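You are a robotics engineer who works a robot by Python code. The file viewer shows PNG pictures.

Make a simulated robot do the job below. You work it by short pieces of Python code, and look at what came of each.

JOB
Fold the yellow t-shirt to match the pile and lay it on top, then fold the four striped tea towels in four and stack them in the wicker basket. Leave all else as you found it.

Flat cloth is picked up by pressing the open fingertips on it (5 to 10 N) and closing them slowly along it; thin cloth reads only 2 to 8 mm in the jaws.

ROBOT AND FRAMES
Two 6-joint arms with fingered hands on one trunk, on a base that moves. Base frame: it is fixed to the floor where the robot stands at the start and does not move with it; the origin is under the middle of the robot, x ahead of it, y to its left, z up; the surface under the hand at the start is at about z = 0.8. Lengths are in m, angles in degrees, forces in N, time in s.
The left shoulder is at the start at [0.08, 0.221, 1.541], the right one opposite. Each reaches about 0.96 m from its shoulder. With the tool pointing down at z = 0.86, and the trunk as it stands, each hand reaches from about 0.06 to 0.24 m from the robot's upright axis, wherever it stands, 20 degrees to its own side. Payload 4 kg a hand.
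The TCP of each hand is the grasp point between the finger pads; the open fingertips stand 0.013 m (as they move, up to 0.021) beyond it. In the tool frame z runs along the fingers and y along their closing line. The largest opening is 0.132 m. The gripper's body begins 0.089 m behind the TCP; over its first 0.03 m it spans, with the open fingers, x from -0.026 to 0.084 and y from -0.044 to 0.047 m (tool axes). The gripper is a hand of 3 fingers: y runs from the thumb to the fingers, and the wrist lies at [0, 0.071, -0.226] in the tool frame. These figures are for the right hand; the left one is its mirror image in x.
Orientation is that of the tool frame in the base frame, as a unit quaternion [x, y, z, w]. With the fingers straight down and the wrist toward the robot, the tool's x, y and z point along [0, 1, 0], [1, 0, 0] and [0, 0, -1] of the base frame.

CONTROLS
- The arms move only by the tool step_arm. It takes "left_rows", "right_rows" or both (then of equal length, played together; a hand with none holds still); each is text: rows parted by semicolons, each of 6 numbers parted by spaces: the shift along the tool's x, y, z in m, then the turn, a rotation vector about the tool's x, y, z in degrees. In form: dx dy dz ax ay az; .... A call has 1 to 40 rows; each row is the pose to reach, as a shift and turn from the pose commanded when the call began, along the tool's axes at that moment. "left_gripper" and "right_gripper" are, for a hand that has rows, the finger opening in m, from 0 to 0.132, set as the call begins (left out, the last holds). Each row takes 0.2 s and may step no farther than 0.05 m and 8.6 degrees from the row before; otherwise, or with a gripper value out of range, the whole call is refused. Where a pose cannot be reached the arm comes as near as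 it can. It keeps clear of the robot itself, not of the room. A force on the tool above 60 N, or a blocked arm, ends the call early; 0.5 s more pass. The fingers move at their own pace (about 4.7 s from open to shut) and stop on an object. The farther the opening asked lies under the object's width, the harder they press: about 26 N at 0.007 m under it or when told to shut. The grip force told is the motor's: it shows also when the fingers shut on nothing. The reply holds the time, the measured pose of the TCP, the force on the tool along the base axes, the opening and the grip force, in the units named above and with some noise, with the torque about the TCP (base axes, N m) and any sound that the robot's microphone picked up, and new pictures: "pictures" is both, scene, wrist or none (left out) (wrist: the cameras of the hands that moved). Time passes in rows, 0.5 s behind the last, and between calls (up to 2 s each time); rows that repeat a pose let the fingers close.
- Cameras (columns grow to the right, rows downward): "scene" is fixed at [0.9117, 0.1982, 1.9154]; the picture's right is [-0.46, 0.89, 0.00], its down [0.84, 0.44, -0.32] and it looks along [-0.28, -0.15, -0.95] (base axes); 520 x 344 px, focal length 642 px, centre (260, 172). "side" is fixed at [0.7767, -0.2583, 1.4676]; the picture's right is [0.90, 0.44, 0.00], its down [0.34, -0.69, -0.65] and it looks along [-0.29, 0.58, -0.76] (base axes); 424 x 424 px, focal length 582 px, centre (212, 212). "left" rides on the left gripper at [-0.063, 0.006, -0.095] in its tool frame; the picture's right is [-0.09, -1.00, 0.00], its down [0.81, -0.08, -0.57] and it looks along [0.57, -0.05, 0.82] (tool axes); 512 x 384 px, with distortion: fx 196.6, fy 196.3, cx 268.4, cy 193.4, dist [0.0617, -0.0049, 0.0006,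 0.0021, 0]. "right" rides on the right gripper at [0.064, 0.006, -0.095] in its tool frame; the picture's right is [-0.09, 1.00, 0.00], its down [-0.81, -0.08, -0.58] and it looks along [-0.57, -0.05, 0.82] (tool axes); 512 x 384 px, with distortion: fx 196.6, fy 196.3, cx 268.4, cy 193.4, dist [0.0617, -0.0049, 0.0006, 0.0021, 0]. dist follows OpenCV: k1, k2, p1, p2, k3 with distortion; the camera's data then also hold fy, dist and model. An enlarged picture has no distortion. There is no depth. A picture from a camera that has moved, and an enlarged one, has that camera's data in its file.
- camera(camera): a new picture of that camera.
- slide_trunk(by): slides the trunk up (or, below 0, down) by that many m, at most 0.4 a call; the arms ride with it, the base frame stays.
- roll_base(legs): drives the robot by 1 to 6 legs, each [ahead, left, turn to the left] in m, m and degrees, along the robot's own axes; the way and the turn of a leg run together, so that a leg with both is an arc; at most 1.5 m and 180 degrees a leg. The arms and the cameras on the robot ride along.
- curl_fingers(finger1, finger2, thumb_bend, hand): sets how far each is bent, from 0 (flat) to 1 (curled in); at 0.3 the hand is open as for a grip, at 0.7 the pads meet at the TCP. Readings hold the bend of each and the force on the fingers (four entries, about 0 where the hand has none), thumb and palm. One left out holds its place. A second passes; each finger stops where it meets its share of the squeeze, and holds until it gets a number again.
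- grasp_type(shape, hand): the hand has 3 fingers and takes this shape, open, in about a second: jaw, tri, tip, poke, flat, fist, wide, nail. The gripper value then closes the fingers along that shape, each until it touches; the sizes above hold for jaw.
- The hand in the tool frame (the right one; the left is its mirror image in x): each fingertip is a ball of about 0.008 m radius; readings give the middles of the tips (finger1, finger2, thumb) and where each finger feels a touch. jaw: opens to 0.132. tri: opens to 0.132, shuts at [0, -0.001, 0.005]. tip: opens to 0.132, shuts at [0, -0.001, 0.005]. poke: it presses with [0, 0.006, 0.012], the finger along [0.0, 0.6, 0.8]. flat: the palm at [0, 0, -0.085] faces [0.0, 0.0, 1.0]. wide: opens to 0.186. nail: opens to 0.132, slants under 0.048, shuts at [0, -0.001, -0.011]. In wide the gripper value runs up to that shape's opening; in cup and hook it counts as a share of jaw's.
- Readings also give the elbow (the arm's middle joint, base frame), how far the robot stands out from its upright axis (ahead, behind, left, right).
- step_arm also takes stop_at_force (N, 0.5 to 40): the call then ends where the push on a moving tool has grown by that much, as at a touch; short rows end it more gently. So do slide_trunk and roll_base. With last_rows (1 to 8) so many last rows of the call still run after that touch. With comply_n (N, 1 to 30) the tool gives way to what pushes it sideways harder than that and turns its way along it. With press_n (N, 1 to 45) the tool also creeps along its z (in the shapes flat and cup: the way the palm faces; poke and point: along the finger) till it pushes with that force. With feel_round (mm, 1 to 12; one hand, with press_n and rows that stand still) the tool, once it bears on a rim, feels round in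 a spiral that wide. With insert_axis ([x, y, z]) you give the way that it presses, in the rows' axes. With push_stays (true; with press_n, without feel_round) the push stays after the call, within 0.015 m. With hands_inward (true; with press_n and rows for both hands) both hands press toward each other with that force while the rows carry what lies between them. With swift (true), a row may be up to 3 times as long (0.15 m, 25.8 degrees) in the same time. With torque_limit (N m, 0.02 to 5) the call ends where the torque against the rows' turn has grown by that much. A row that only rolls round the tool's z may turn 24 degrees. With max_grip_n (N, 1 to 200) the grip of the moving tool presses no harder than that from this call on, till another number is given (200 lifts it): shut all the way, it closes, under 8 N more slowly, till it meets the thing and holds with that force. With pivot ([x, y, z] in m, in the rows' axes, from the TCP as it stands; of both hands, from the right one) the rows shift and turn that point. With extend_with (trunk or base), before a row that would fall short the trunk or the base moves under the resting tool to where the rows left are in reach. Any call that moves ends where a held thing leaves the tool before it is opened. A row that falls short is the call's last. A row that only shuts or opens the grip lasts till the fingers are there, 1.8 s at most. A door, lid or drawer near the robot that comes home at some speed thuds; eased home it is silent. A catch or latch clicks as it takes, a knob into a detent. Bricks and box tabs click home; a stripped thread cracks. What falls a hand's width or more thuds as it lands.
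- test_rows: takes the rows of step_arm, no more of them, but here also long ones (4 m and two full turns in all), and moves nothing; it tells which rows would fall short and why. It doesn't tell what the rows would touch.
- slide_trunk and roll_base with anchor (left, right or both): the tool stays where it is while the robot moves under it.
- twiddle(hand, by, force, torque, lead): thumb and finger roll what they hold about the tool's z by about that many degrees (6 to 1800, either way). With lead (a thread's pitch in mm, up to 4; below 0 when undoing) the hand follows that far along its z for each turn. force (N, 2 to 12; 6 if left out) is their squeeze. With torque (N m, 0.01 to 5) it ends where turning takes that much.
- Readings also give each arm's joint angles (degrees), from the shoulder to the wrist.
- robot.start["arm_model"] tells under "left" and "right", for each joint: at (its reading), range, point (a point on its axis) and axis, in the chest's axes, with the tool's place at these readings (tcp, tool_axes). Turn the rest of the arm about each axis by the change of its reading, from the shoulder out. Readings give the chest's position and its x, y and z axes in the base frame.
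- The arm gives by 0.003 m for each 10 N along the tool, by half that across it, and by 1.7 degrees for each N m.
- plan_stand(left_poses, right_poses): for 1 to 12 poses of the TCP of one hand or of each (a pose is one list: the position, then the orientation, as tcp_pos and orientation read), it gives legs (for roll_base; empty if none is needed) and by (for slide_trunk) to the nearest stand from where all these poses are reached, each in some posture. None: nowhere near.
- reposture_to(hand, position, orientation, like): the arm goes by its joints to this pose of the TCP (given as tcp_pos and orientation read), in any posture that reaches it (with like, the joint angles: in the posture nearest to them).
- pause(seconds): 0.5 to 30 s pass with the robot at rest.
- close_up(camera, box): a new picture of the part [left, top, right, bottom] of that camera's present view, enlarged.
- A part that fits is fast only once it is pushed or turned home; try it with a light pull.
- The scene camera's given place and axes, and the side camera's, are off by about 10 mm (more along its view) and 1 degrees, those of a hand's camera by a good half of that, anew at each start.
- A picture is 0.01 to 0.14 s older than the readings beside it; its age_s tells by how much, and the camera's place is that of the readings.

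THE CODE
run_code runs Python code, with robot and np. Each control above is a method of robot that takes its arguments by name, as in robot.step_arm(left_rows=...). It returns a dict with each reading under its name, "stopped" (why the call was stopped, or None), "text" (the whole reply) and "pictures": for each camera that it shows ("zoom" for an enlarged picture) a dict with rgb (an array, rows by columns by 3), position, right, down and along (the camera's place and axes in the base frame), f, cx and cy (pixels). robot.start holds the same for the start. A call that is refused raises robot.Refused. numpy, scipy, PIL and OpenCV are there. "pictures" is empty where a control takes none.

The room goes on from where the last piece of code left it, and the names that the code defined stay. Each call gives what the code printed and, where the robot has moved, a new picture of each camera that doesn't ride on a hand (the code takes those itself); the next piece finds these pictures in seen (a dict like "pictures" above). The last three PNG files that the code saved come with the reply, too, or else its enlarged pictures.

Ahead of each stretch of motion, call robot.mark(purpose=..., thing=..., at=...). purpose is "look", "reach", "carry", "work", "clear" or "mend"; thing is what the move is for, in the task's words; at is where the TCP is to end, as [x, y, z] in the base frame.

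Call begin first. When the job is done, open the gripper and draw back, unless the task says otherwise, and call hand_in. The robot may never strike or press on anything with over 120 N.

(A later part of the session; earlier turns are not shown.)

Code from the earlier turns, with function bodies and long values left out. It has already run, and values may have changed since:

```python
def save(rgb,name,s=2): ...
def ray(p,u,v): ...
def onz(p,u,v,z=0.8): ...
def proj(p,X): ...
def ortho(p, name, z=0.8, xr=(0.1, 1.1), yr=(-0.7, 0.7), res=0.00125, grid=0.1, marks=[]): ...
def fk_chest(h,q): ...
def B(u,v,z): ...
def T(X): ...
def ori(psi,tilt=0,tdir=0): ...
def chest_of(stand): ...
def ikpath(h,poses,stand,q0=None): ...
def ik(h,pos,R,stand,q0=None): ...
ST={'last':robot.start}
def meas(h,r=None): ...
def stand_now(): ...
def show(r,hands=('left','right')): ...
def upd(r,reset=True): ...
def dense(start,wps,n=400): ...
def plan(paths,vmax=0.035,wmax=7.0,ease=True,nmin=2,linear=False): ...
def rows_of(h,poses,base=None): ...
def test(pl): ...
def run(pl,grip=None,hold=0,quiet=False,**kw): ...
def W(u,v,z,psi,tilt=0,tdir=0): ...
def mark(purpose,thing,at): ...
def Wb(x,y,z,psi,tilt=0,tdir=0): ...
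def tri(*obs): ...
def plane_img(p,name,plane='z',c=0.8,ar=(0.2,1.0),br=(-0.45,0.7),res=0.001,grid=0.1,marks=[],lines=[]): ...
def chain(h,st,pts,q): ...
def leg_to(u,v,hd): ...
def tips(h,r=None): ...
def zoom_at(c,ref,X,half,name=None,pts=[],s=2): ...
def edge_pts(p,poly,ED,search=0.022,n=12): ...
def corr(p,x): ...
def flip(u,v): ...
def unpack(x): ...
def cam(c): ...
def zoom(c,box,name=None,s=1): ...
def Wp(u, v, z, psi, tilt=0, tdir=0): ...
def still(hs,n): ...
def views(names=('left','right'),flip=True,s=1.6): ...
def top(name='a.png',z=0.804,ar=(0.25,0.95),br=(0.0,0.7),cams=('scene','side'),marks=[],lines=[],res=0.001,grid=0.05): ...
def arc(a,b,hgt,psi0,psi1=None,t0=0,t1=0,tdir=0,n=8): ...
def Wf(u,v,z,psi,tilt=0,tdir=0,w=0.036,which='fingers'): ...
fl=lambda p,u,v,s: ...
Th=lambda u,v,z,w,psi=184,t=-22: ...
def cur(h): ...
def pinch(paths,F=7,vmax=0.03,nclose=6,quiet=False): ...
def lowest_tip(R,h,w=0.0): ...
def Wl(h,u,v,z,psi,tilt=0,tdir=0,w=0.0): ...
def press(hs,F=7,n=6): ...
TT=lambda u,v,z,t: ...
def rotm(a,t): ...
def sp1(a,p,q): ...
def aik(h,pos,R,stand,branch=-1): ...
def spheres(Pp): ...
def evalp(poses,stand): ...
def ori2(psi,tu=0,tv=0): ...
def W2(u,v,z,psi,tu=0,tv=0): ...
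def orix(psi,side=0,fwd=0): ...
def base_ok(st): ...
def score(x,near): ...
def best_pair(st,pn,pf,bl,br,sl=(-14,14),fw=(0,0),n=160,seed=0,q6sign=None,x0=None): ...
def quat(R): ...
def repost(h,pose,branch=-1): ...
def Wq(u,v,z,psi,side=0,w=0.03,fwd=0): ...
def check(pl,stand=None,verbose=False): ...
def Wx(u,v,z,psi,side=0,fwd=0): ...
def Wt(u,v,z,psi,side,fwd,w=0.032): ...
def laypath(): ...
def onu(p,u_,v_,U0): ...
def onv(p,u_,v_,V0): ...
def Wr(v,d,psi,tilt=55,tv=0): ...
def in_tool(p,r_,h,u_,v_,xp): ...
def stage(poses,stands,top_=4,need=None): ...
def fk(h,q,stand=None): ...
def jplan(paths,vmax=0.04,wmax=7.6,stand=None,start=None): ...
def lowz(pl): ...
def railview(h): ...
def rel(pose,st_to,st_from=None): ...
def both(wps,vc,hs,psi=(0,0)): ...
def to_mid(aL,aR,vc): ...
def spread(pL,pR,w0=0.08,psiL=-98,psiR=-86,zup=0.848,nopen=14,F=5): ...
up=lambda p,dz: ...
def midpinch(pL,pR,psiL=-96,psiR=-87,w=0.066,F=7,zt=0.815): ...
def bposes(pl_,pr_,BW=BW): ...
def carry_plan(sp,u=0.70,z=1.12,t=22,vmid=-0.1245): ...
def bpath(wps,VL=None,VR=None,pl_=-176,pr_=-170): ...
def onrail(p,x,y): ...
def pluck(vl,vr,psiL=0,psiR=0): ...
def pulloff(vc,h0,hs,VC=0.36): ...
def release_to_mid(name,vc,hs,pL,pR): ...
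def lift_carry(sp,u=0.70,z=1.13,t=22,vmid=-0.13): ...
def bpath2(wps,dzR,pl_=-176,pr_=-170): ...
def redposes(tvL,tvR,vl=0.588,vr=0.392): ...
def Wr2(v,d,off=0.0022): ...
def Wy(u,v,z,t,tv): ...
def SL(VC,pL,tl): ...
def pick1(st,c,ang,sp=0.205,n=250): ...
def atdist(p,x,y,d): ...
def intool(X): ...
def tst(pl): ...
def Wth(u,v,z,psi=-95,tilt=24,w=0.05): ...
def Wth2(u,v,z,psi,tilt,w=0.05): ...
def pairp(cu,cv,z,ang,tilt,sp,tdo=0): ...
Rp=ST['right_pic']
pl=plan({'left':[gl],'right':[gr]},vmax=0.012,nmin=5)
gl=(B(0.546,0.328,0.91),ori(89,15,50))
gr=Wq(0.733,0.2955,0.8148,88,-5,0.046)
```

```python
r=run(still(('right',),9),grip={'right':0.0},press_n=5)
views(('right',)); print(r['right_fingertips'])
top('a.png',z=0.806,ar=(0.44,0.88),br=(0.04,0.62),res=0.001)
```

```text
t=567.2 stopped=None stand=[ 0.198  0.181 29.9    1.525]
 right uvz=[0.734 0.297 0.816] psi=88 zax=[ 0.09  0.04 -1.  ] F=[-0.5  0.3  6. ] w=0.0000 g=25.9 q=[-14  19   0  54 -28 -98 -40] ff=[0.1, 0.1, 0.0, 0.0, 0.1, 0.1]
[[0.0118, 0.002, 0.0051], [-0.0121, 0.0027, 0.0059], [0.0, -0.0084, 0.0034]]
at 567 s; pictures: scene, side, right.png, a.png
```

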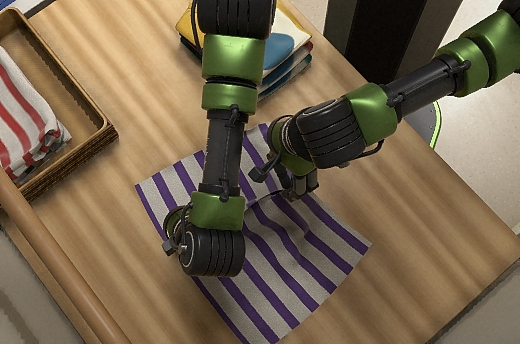

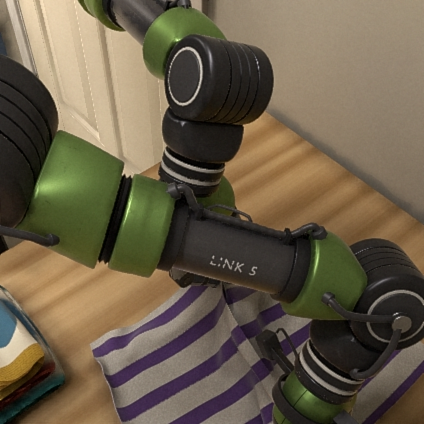

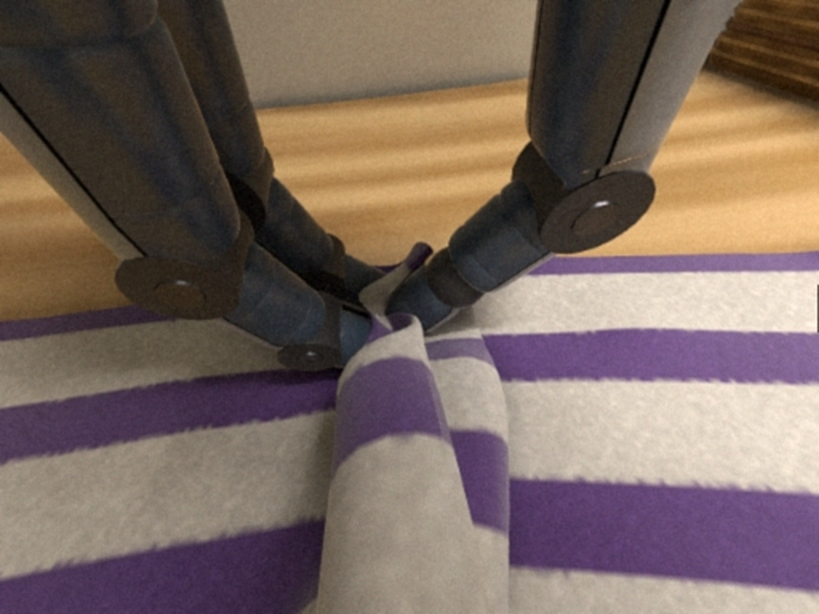

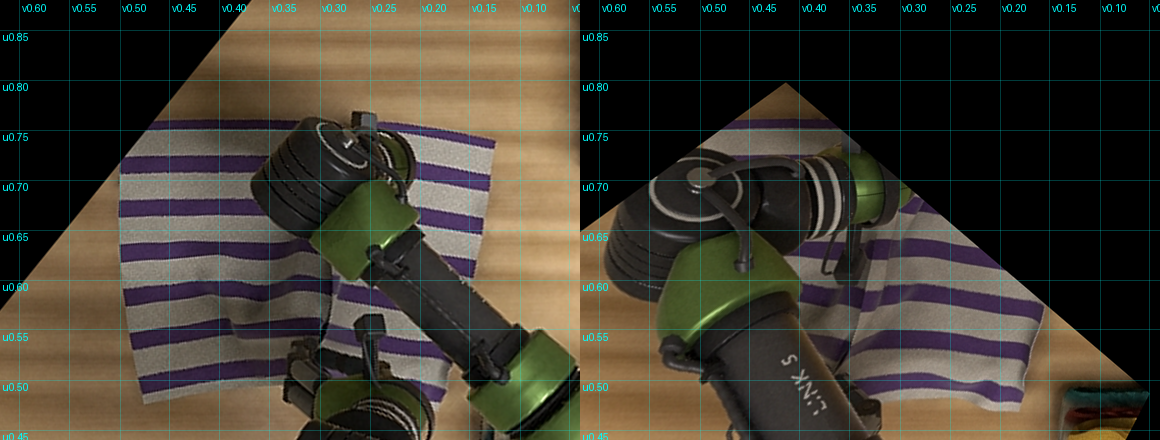

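```python
LP=[pairp(0.64,0.315,0.95,-8,27,0.212,-20),pairp(0.645,0.325,1.045,-14,44,0.212,-20),pairp(0.70,0.34,1.09,-50,55,0.212,-5),pairp(0.765,0.35,1.09,-90,58,0.212)]
pl=plan({'left':[a for a,b in LP],'right':[b for a,b in LP]},vmax=0.024,wmax=6); check(pl); m=tst(pl); print(m)
print(np.round([np.linalg.norm(a[0]-b[0]) for a,b in zip(pl['left'],pl['right'])],3))
assert m==['every row is in reach']
mark('work','purple tea towel',LP[-1][0][0])
r=run(pl,hold=1)
views()
zoom('side',(200,140,424,424),'z1.png',2)
```

```text
rows 24 joint margin 9, arm gap 0.008, wall gap 0.138, largest joint step 9
['every row is in reach']
[0.212 0.21  0.209 0.209 0.21  0.211 0.213 0.213 0.213 0.213 0.212 0.21  0.209 0.209 0.211 0.213 0.211 0.209 0.208 0.208 0.208 0.209 0.211 0.212]
t=573.6 stopped=None stand=[ 0.198  0.181 29.9    1.525]
 left uvz=[0.766 0.456 1.089] psi=0 zax=[ 0.85 -0.   -0.53] F=[-1.6  1.3 -0.2] w=0.0000 g=12.0 q=[-24  14   0  99   2 -95  -5] ff=[0.0, 0.0, 0.0, 0.1, 0.1, 0.0]
 right uvz=[0.764 0.244 1.09 ] psi=0 zax=[ 0.85 -0.   -0.53] F=[ 1.3  0.7 -2.4] w=0.0000 g=26.1 q=[ -13   -6    0  124  -13 -104   38] ff=[0.1, 0.1, 0.0, 0.1, 0.0, 0.1]
at 574 s; pictures: scene, side, left.png, right.png, z1.png
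```

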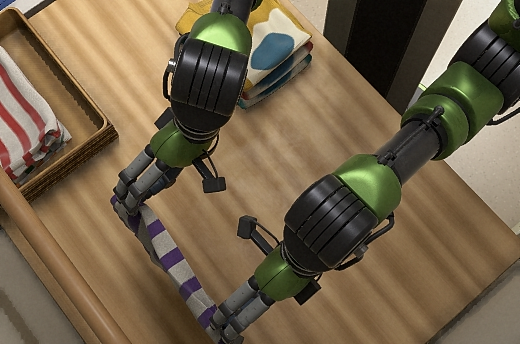

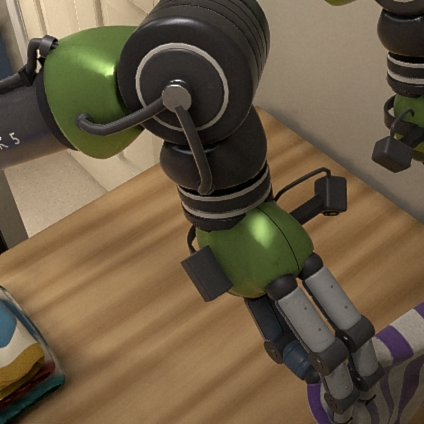

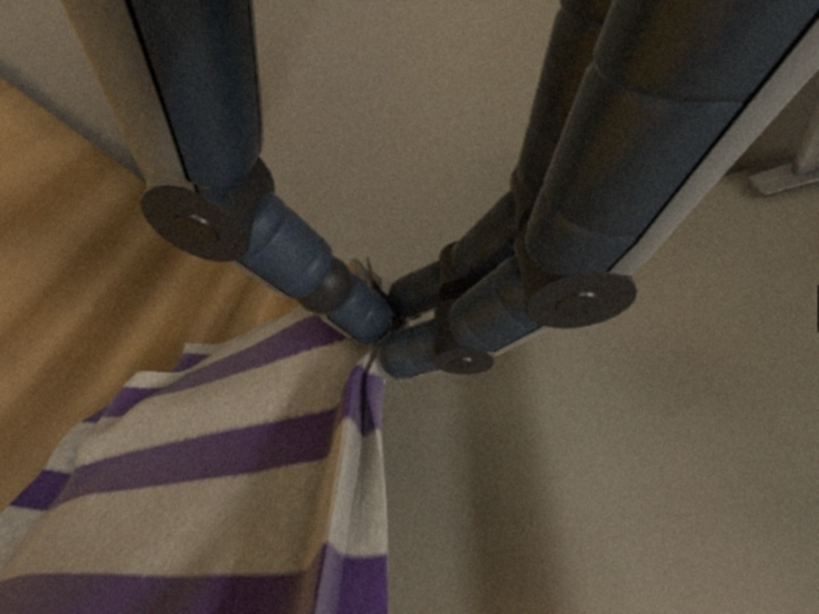

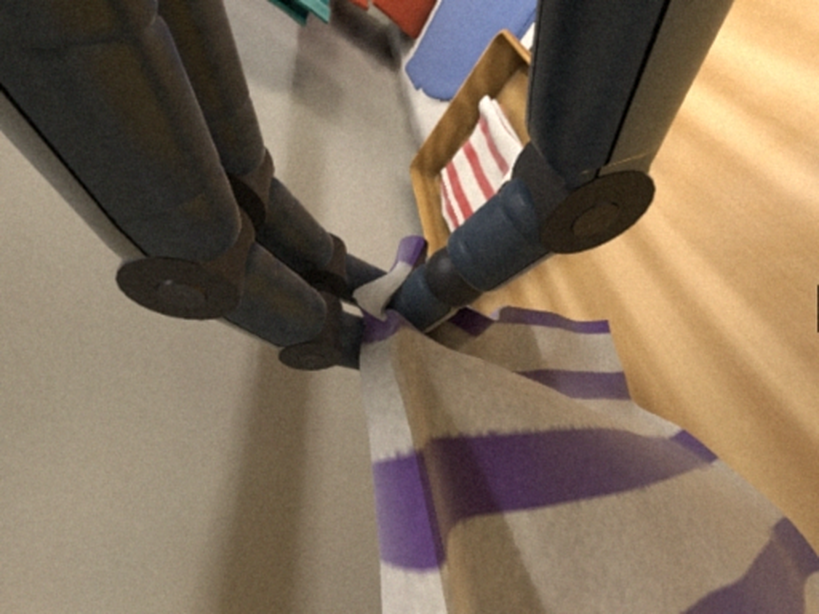

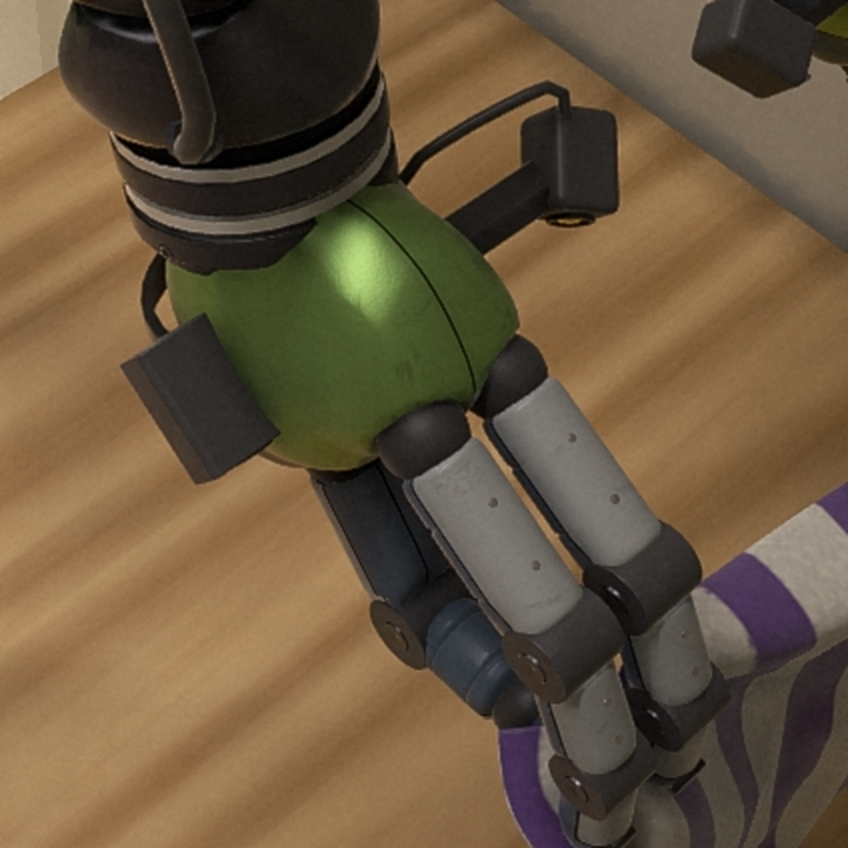

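```python
LAY2=[(0.778,1.06,56),(0.755,1.012,53),(0.64,0.915,45),(0.545,0.84,38),(0.52,0.828,36)]
pl=plan(both(LAY2,0.35,0.1065),vmax=0.03); check(pl); m=tst(pl); print(m)
assert m==['every row is in reach']
mark('carry','purple tea towel',pl['left'][-1][0])
r=run(pl)
top('a.png',z=0.806,ar=(0.42,0.82),br=(0.15,0.55),res=0.0008)
views()
```

```text
rows 15 joint margin 12, arm gap 0.028, wall gap 0.137, largest joint step 4
['every row is in reach']
t=578.3 stopped=None stand=[ 0.198  0.181 29.9    1.525]
 left uvz=[0.52  0.457 0.828] psi=-0 zax=[ 0.59  0.   -0.81] F=[-0.6 -0.6  0.1] w=0.0000 g=12.0 q=[-21 -12   0  91  -1 -84  -9] ff=[0.1, 0.1, 0.1, 0.1, 0.1, 0.0]
 right uvz=[0.521 0.243 0.826] psi=-0 zax=[ 0.59 -0.   -0.81] F=[ 1.3  0.5 -2.2] w=0.0000 g=25.9 q=[-42 -21   0  99   4 -79  72] ff=[0.0, 0.1, 0.0, 0.0, 0.0, 0.0]
at 578 s; pictures: scene, side, a.png, left.png, right.png
```

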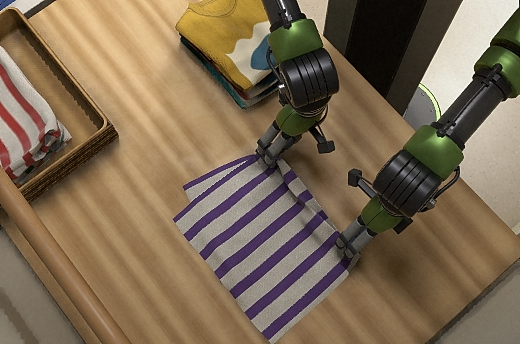

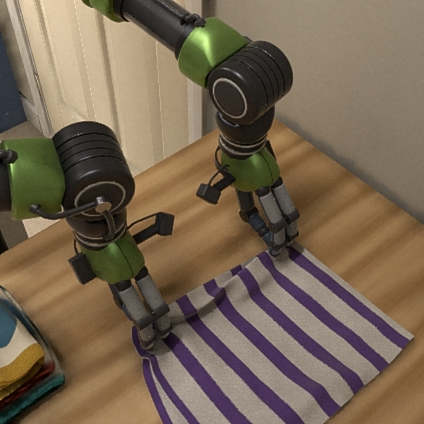

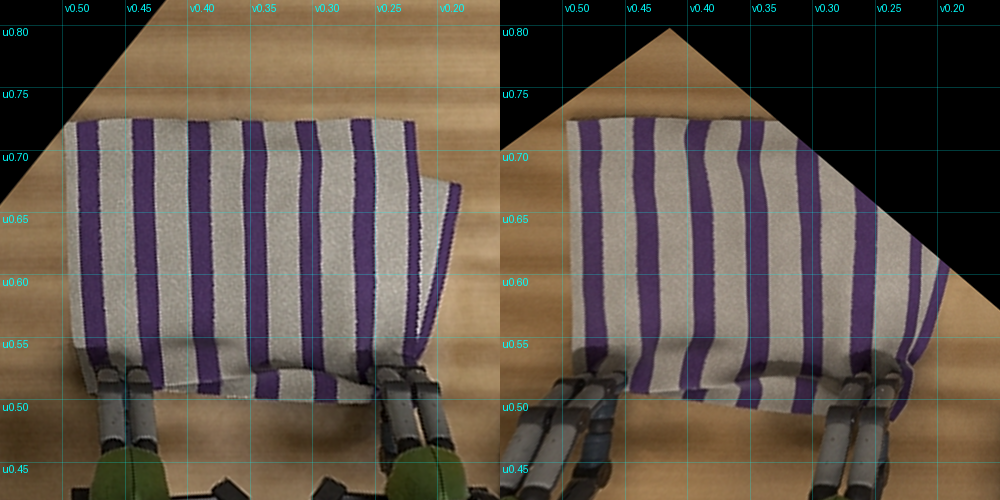

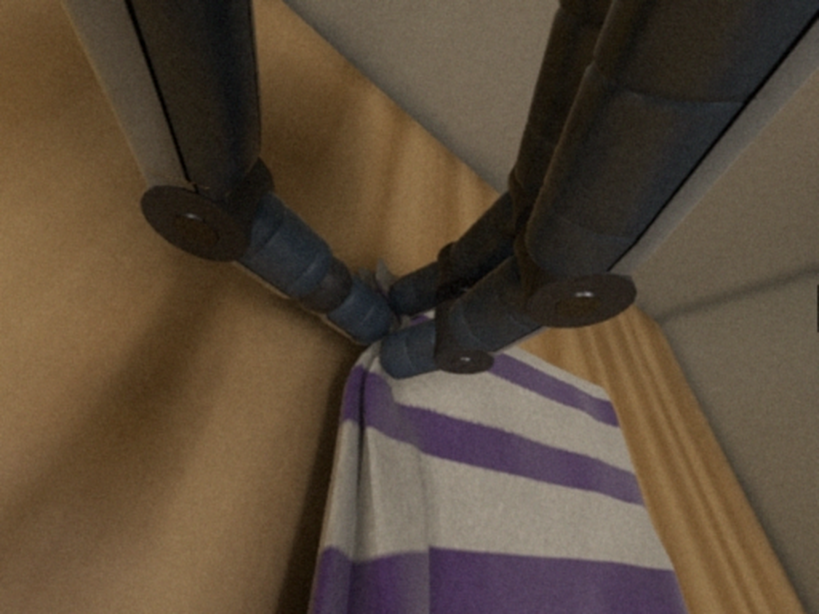

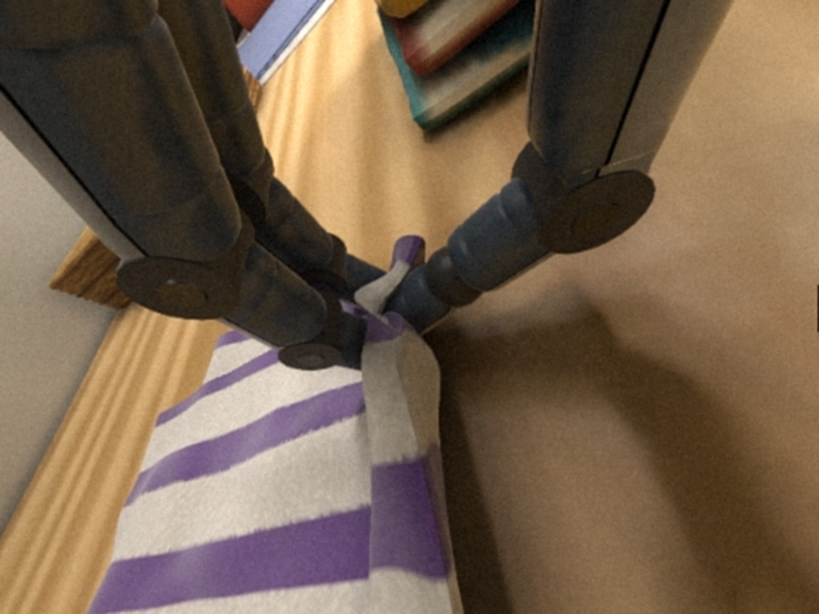

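```python
zoom('side',(115,280,235,400),'z1.png',2)
zoom('scene',(170,125,310,235),'z2.png',2)
p=zoom('right',(170,60,330,250)); save(p['rgb'][::-1,::-1],'z3.png',1.8)
```

```text
at 578 s; pictures: z1.png, z2.png, z3.png
```

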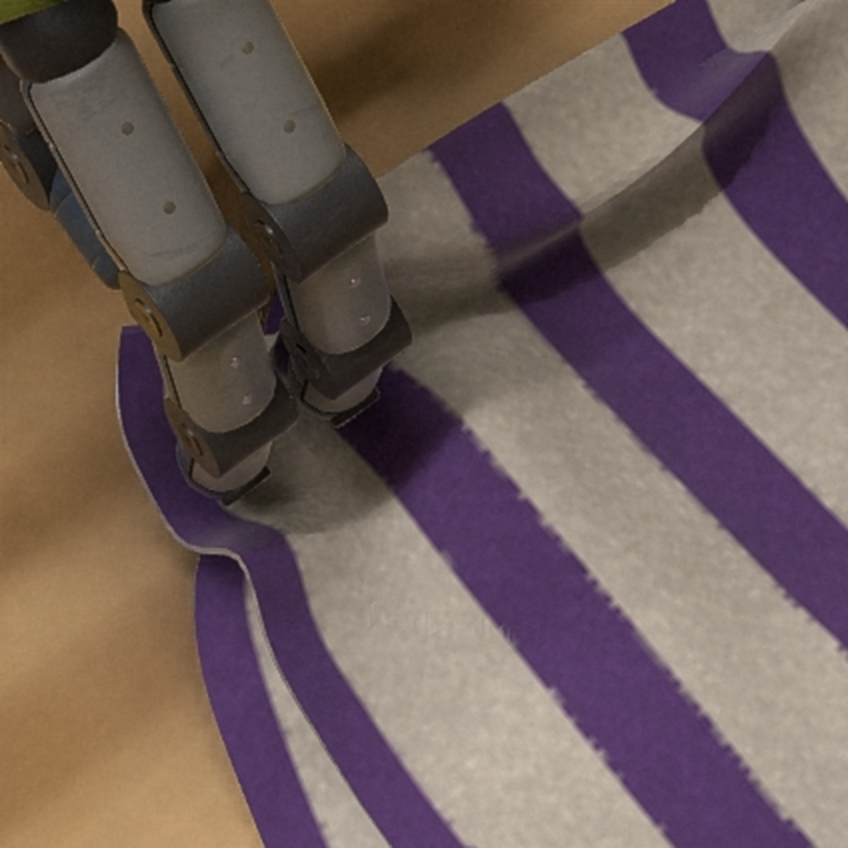

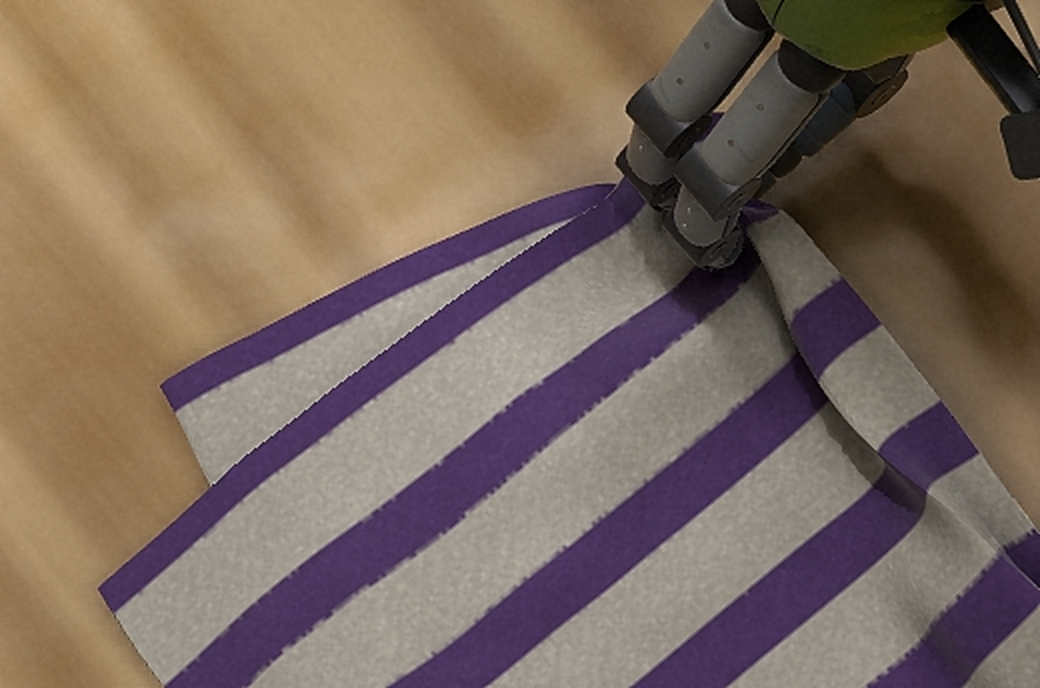

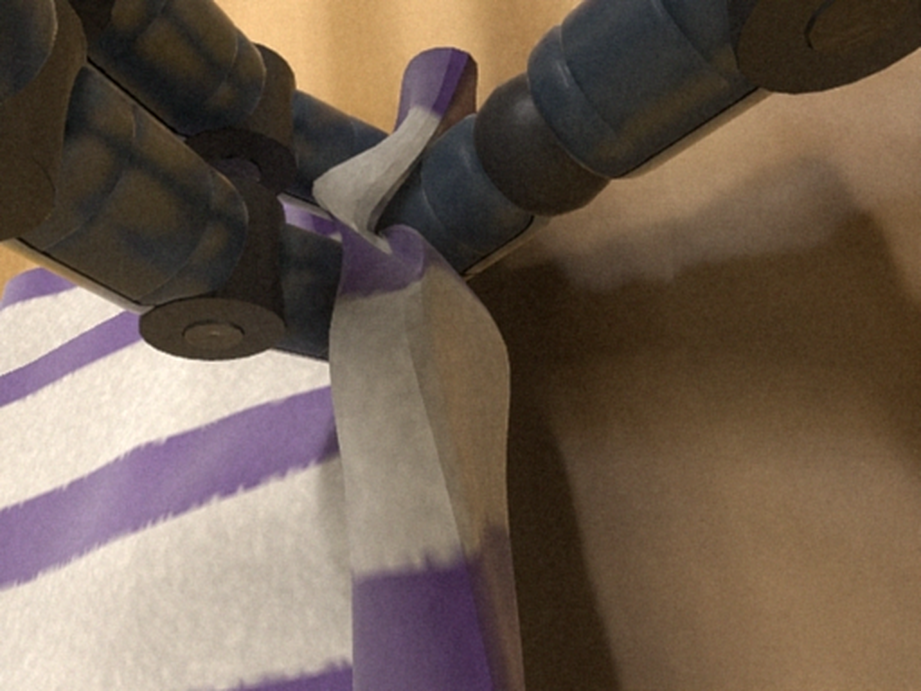

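```python
show(ST['last'])
views()
top('a.png',z=0.808,ar=(0.42,0.80),br=(0.12,0.56),cams=('scene','left','right'))
```

```text
t=578.3 stopped=None stand=[ 0.198  0.181 29.9    1.525]
 left uvz=[0.52  0.457 0.828] psi=-0 zax=[ 0.59  0.   -0.81] F=[-0.6 -0.6  0.1] w=0.0000 g=12.0 q=[-21 -12   0  91  -1 -84  -9] ff=[0.1, 0.1, 0.1, 0.1, 0.1, 0.0]
 right uvz=[0.521 0.243 0.826] psi=-0 zax=[ 0.59 -0.   -0.81] F=[ 1.3  0.5 -2.2] w=0.0000 g=25.9 q=[-42 -21   0  99   4 -79  72] ff=[0.0, 0.1, 0.0, 0.0, 0.0, 0.0]
at 578 s; pictures: left.png, right.png, a.png
```

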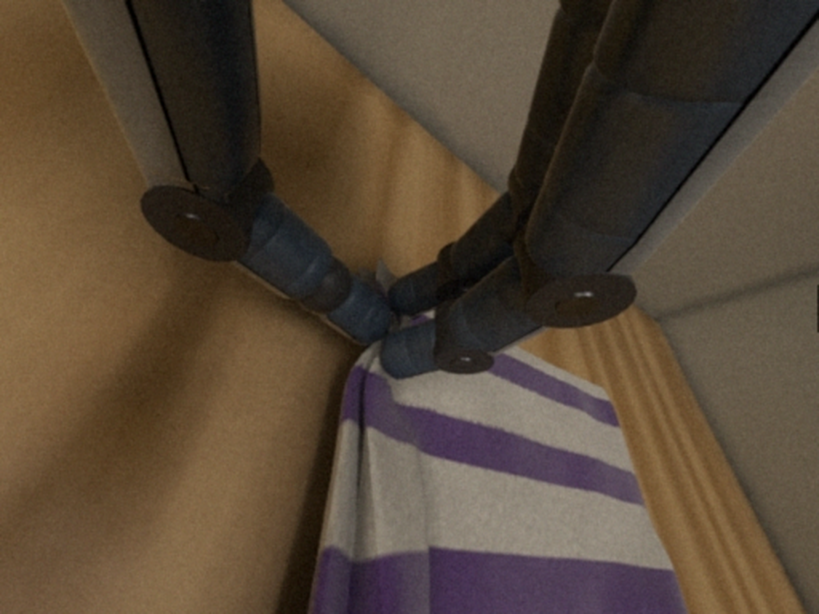

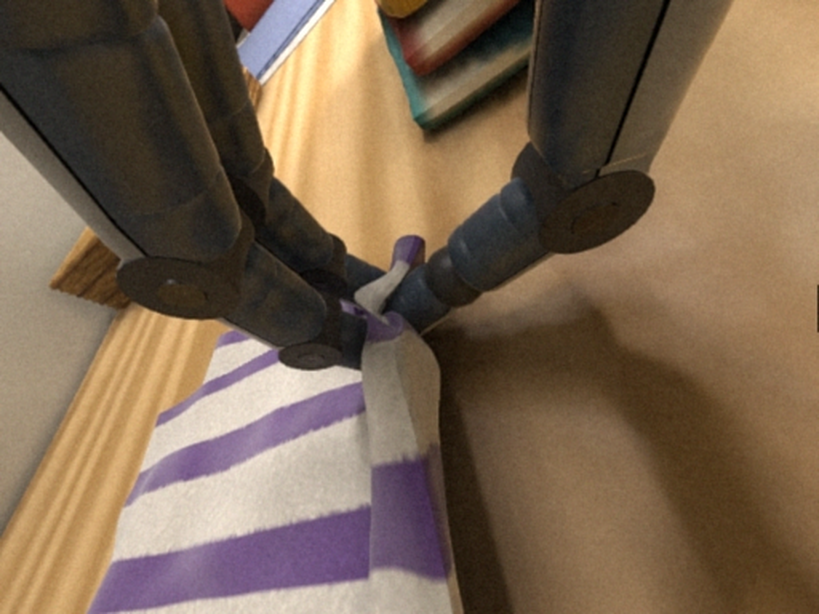

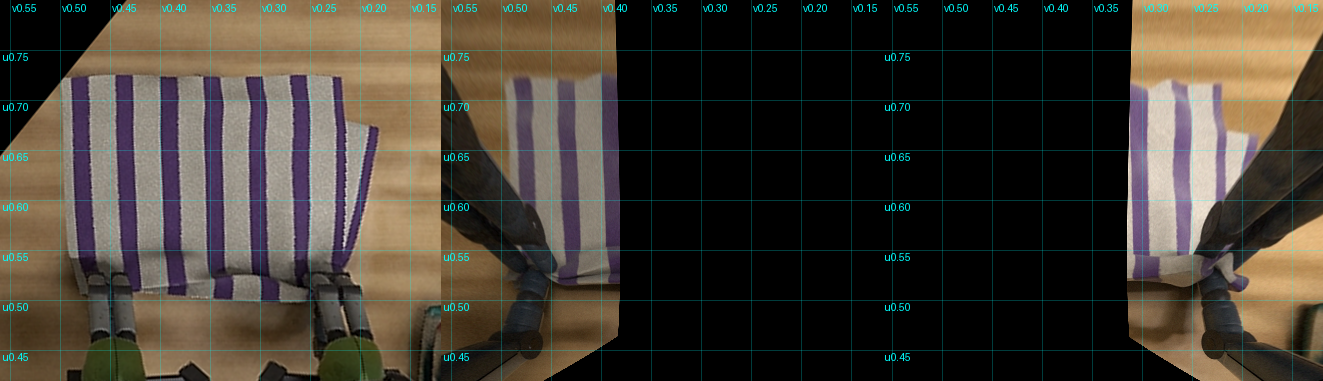

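```python
def box_for(c,pts,pad=6):
    p=cam(c); uv=proj(p,np.array([B(*x) for x in pts])); 
    x0,y0=uv.min(0)-pad; x1,y1=uv.max(0)+pad
    H,Wd=p['rgb'].shape[:2]
    return [max(0,x0),max(0,y0),min(Wd,x1),min(H,y1)]
b=box_for('scene',[(0.48,0.17,0.81),(0.48,0.51,0.81),(0.74,0.17,0.81),(0.74,0.51,0.81)]); print(b)
z1=zoom('scene',b,'z1.png',2)
b=box_for('side',[(0.48,0.17,0.81),(0.48,0.51,0.81),(0.74,0.17,0.81),(0.74,0.51,0.81)]); print(b)
z2=zoom('side',b,'z2.png',2)
b=box_for('side',[(0.48,0.17,0.81),(0.48,0.36,0.81),(0.6,0.17,0.81),(0.6,0.36,0.84)]); print(b)
z3=zoom('side',b,'z3.png',2)
```

```text
[np.float64(142.5256322908105), np.float64(113.15796883699971), np.float64(390.0118763320922), 344]
[np.float64(80.1707436841097), np.float64(209.65677060431702), 424, 424]
[np.float64(80.1707436841097), np.float64(264.66397646024274), np.float64(275.5081357563748), 424]
at 578 s; pictures: z1.png, z2.png, z3.png
```

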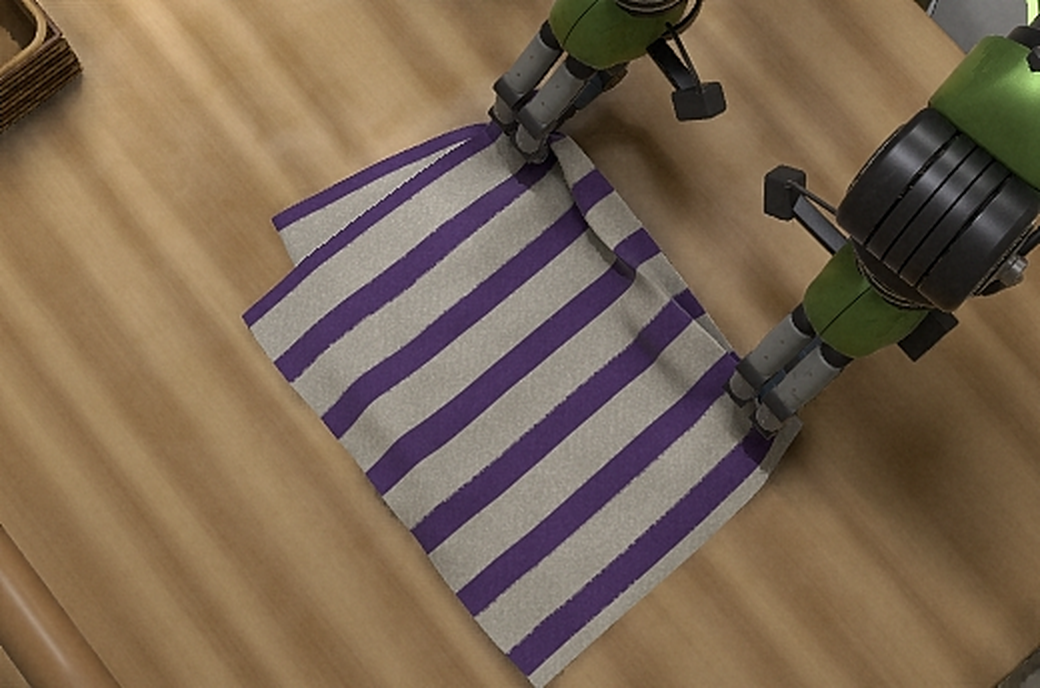

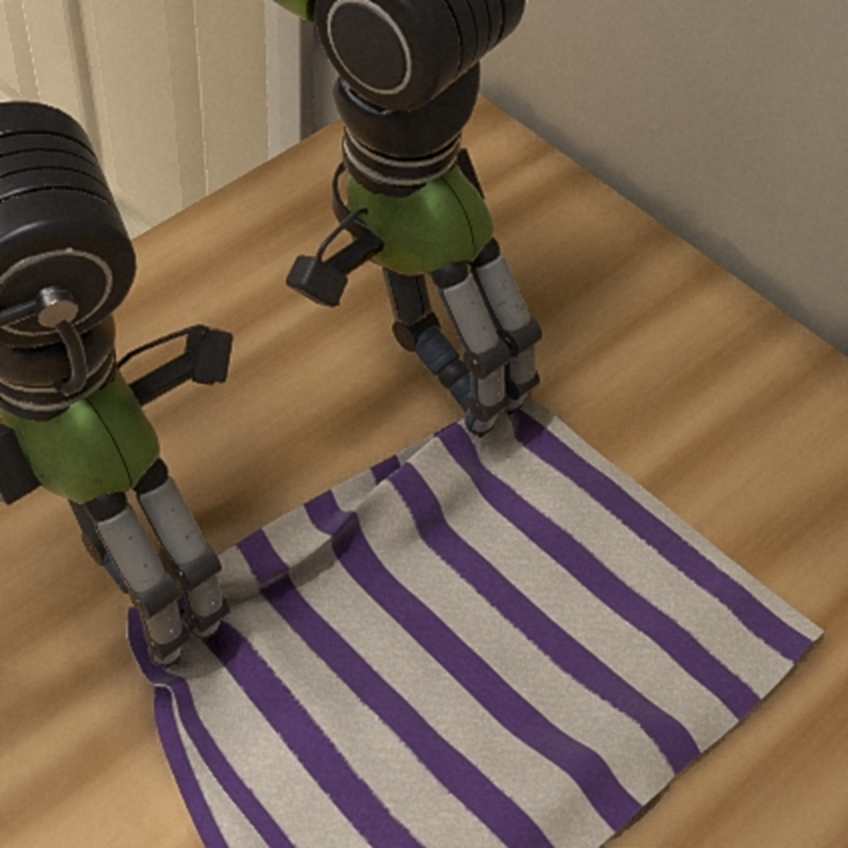

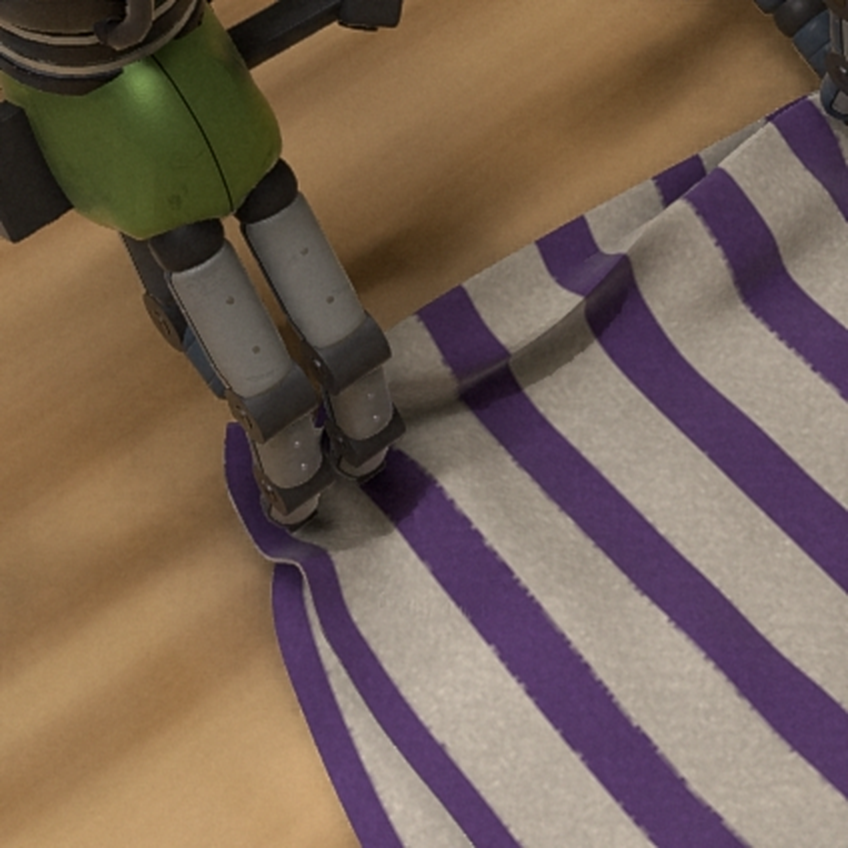

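```python
st=stand_now(); R1p=W(0.521,0.243,0.826,0,36); R2p=W(0.472,0.243,0.84,-9,36,-9)
res=[]
for psi in (-110,-100,-90,-80,-70,-60,-50,-40):
    for t in (24,30,36,42,48):
        L=Wth2(0.66,0.195,0.812,psi,t,0.05)
        e=[evalp({'left':L,'right':Rr},st) for Rr in (R1p,R2p)]
        res.append((psi,t,round(min(x[0] for x in e)),round(min(x[1] for x in e),3),np.round(e[0][3]['left']).astype(int)))
for r_ in res: print(r_)
print(np.round(evalp({'left':L,'right':R2p},st)[3]['right']))
```

```text
(-110, 24, 8, np.float64(0.001), array([-54,  38,   0,  26, -17, -65, -79]))
(-110, 30, 8, np.float64(0.007), array([-51,  37,   0,  26, -11, -64, -84]))
(-110, 36, -1, np.float64(0.02), array([-48,  39,   0,  21,  -4, -61, -90]))
(-110, 42, -6, np.float64(0.036), array([-45,  43,   0,  12,   3, -56, -96]))
(-110, 48, -6, np.float64(0.04), array([ -43,   43,    0,   12,   10,  -57, -103]))
(-100, 24, 7, np.float64(0.002), array([-54,  38,   0,  25, -17, -68, -69]))
(-100, 30, 12, np.float64(0.001), array([-51,  35,   0,  30, -10, -67, -75]))
(-100, 36, 12, np.float64(0.005), array([-48,  35,   0,  30,  -4, -66, -80]))
(-100, 42, 10, np.float64(0.014), array([-45,  35,   0,  28,   2, -63, -86]))
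(-100, 48, -1, np.float64(0.026), array([-43,  38,   0,  20,  10, -59, -92]))
(-90, 24, 7, np.float64(0.003), array([-54,  38,   0,  25, -15, -70, -60]))
(-90, 30, 15, np.float64(-0.005), array([-51,  34,   0,  33, -10, -70, -65]))
(-90, 36, 18, np.float64(-0.006), array([-48,  31,   0,  36,  -4, -69, -70]))
(-90, 42, 19, np.float64(-0.002), array([-46,  30,   0,  37,   2, -67, -75]))
(-90, 48, 17, np.float64(0.006), array([-43,  30,   0,  35,   9, -64, -81]))
(-80, 24, 7, np.float64(0.003), array([-53,  38,   0,  25, -14, -72, -51]))
(-80, 30, 17, np.float64(-0.01), array([-51,  32,   0,  35,  -9, -73, -56]))
(-80, 36, 22, np.float64(-0.015), array([-49,  29,   0,  40,  -4, -71, -60]))
(-80, 42, 25, np.float64(-0.013), array([-46,  27,   0,  43,   2, -69, -64]))
(-80, 48, 26, np.float64(-0.008), array([-44,  25,   0,  44,   8, -66, -69]))
(-70, 24, 7, np.float64(0.004), array([-53,  38,   0,  25, -12, -74, -42]))
(-70, 30, 19, np.float64(-0.015), array([-51,  31,   0,  37,  -8, -75, -46]))
(-70, 36, 26, np.float64(-0.022), array([-49,  27,   0,  44,  -3, -73, -50]))
(-70, 42, 30, np.float64(-0.022), array([-47,  24,   0,  48,   2, -70, -54]))
(-70, 48, 31, np.float64(-0.017), array([-45,  21,   0,  49,   7, -67, -58]))
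(-60, 24, 6, np.float64(0.004), array([-53,  38,   0,  24, -10, -76, -33]))
(-60, 30, 21, np.float64(-0.019), array([-52,  30,   0,  39,  -6, -77, -36]))
(-60, 36, 28, np.float64(-0.028), array([-50,  25,   0,  46,  -2, -75, -39]))
(-60, 42, 33, np.float64(-0.028), array([-48,  22,   0,  51,   2, -71, -42]))
(-60, 48, 36, np.float64(-0.024), array([-46,  19,   0,  54,   6, -67, -46]))
(-50, 24, 6, np.float64(0.004), array([-53,  38,   0,  24,  -7, -77, -24]))
(-50, 30, 22, np.float64(-0.023), array([-52,  30,   0,  40,  -5, -78, -27]))
(-50, 36, 30, np.float64(-0.034), array([-51,  24,   0,  48,  -2, -76, -29]))
(-50, 42, 36, np.float64(-0.036), array([-49,  20,   0,  54,   1, -72, -31]))
(-50, 48, 36, np.float64(-0.036), array([-48,  16,   0,  57,   5, -67, -34]))
(-40, 24, 0, np.float64(0.005), array([-53,  38,   0,  24,  -4, -78, -15]))
(-40, 30, 23, np.float64(-0.026), array([-53,  29,   0,  41,  -3, -79, -17]))
(-40, 36, 32, np.float64(-0.038), array([-52,  23,   0,  50,  -1, -77, -18]))
(-40, 42, 36, np.float64(-0.045), array([-51,  19,   0,  55,   1, -72, -19]))
(-40, 48, 36, np.float64(-0.047), array([-50,  15,   0,  59,   3, -67, -21]))
[-55. -22.   0. 101.   4. -79.  93.]
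at 578 s; pictures: none, as the robot has not moved
```

```python
PA=(0.660,0.196); psiA,tA=-92,39
Lrel=W(0.508,0.457,0.833,0,33)
Lh=Wth2(*PA,0.85,psiA,tA,0.05); La=Wth2(*PA,0.817,psiA,tA,0.05)
Rw=W(0.517,0.243,0.838,0,44,8)
Rp=W(0.472,0.243,0.838,-6,44,2)
for Rr in (Rw,Rp): 
    e=evalp({'left':La,'right':Rr},st); print(np.round(e[:3],3),np.round(e[3]['left']),np.round(e[3]['right']))
cR=cur('right')
path={'left':[Lrel,W(0.478,0.457,0.848,-5,30),W(0.53,0.40,0.90,-45,30,-45),Lh,La],'right':[cR,cR,W(0.519,0.243,0.832,0,40,4),Rw,Rw]}
pl=plan(path,wmax=7.6); check(pl); print(tst(pl))
path['left'].append(La); path['right'].append(Rp)
pl=plan(path,wmax=7.6); check(pl); print(tst(pl))
```

```text
[20.033  0.025  0.193] [-47.  30.   0.  38.  -1. -69. -75.] [-50. -26.   0. 101.  -2. -69.  78.]
[20.033  0.037  0.193] [-47.  30.   0.  38.  -1. -69. -75.] [-64. -25.   0. 101.  -4. -71.  99.]
rows 18 joint margin 15, arm gap 0.020, wall gap 0.136, largest joint step 8
['every row is in reach']
rows 19 joint margin 15, arm gap 0.020, wall gap 0.136, largest joint step 12
['every row is in reach']
at 578 s; pictures: scene, side
```

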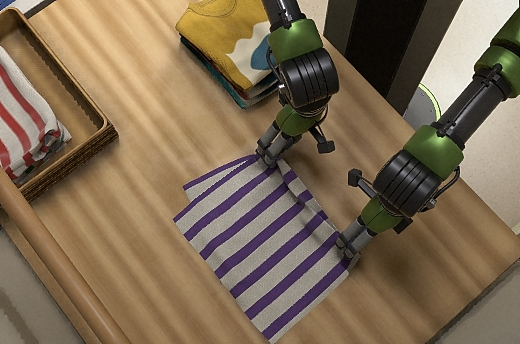

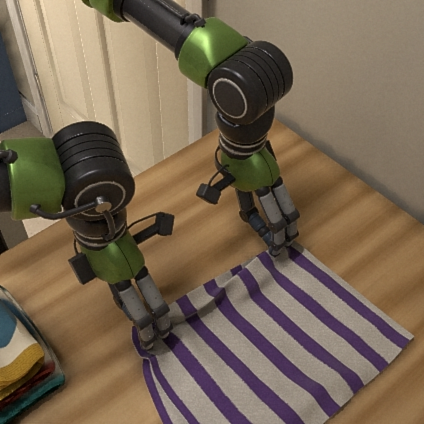

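```python
mark('mend','purple striped tea towel',La[0])
r=run(plan({'left':[Lrel]},nmin=5,ease=False),grip={'left':0.05},quiet=True)
cR=cur('right')
path={'left':[W(0.478,0.457,0.848,-5,30),W(0.53,0.40,0.90,-45,30,-45),Lh],'right':[cR,W(0.519,0.243,0.832,0,40,4),Rw]}
pl=plan(path,wmax=7.6); r=run(pl)
views()
top('a.png',z=0.808,ar=(0.42,0.80),br=(0.12,0.56),cams=('scene','left','right'),marks=[PA])
```

```text
t=584.7 stopped=None stand=[ 0.198  0.181 29.9    1.525]
 left uvz=[0.661 0.174 0.875] psi=-91 zax=[-0.02 -0.63 -0.77] F=[ 1.  -0.6  0.2] w=0.0500 g=0.1 q=[-46  27   0  50  -1 -78 -75] ff=[0.0, 0.1, 0.0, 0.0, 0.1, 0.0]
 right uvz=[0.517 0.244 0.838] psi=-3 zax=[ 0.69  0.1  -0.72] F=[ 1.5 -0.8 -2.6] w=0.0000 g=25.9 q=[-49 -26   0 101  -2 -70  77] ff=[0.1, 0.0, 0.0, 0.1, 0.0, 0.0]
at 585 s; pictures: scene, side, left.png, right.png, a.png
```

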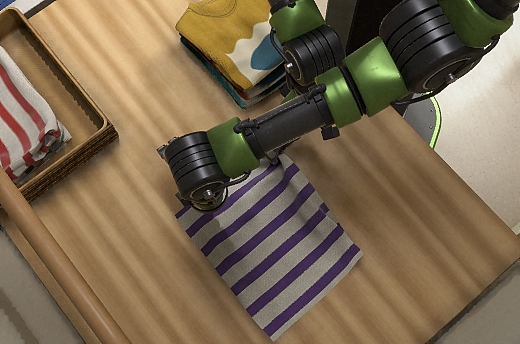

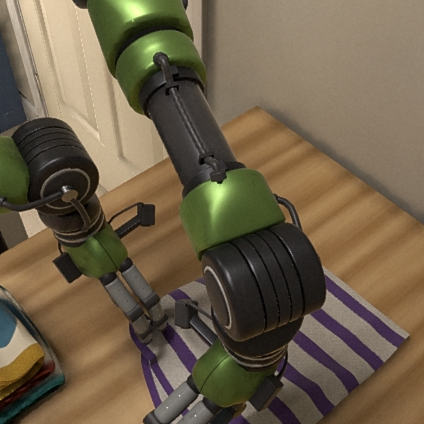

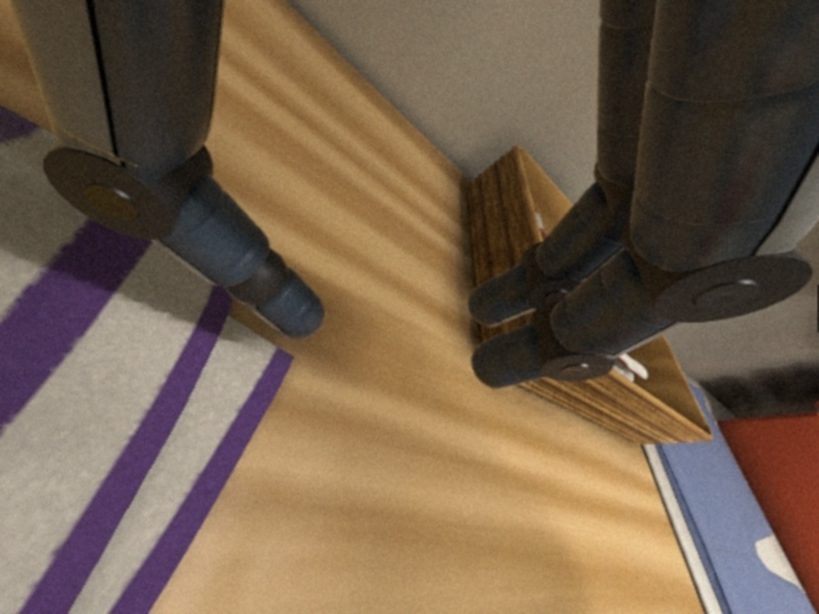

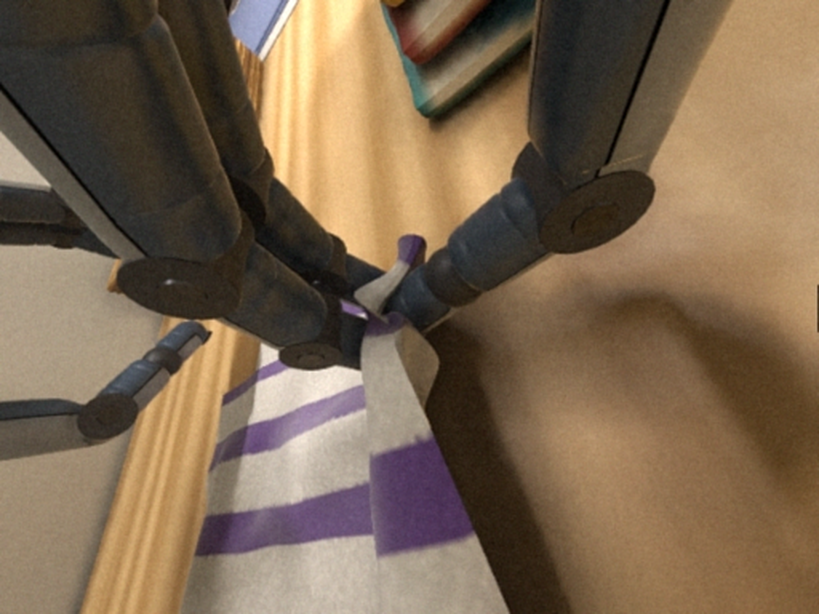

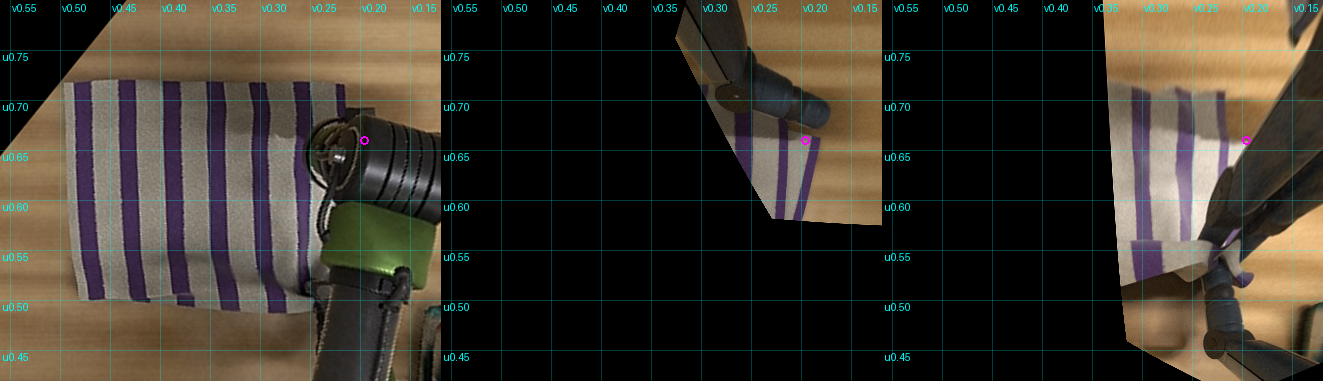

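```python
top('a.png',z=0.805,ar=(0.58,0.72),br=(0.15,0.27),cams=('left','right'),marks=[(0.648,0.197)],res=0.0003,grid=0.02)
print([np.round(T(t),4) for t in tips('left')])
```

```text
[array([0.648, 0.146, 0.892]), array([0.673, 0.145, 0.891]), array([0.662, 0.197, 0.849])]
at 585 s; pictures: a.png
```

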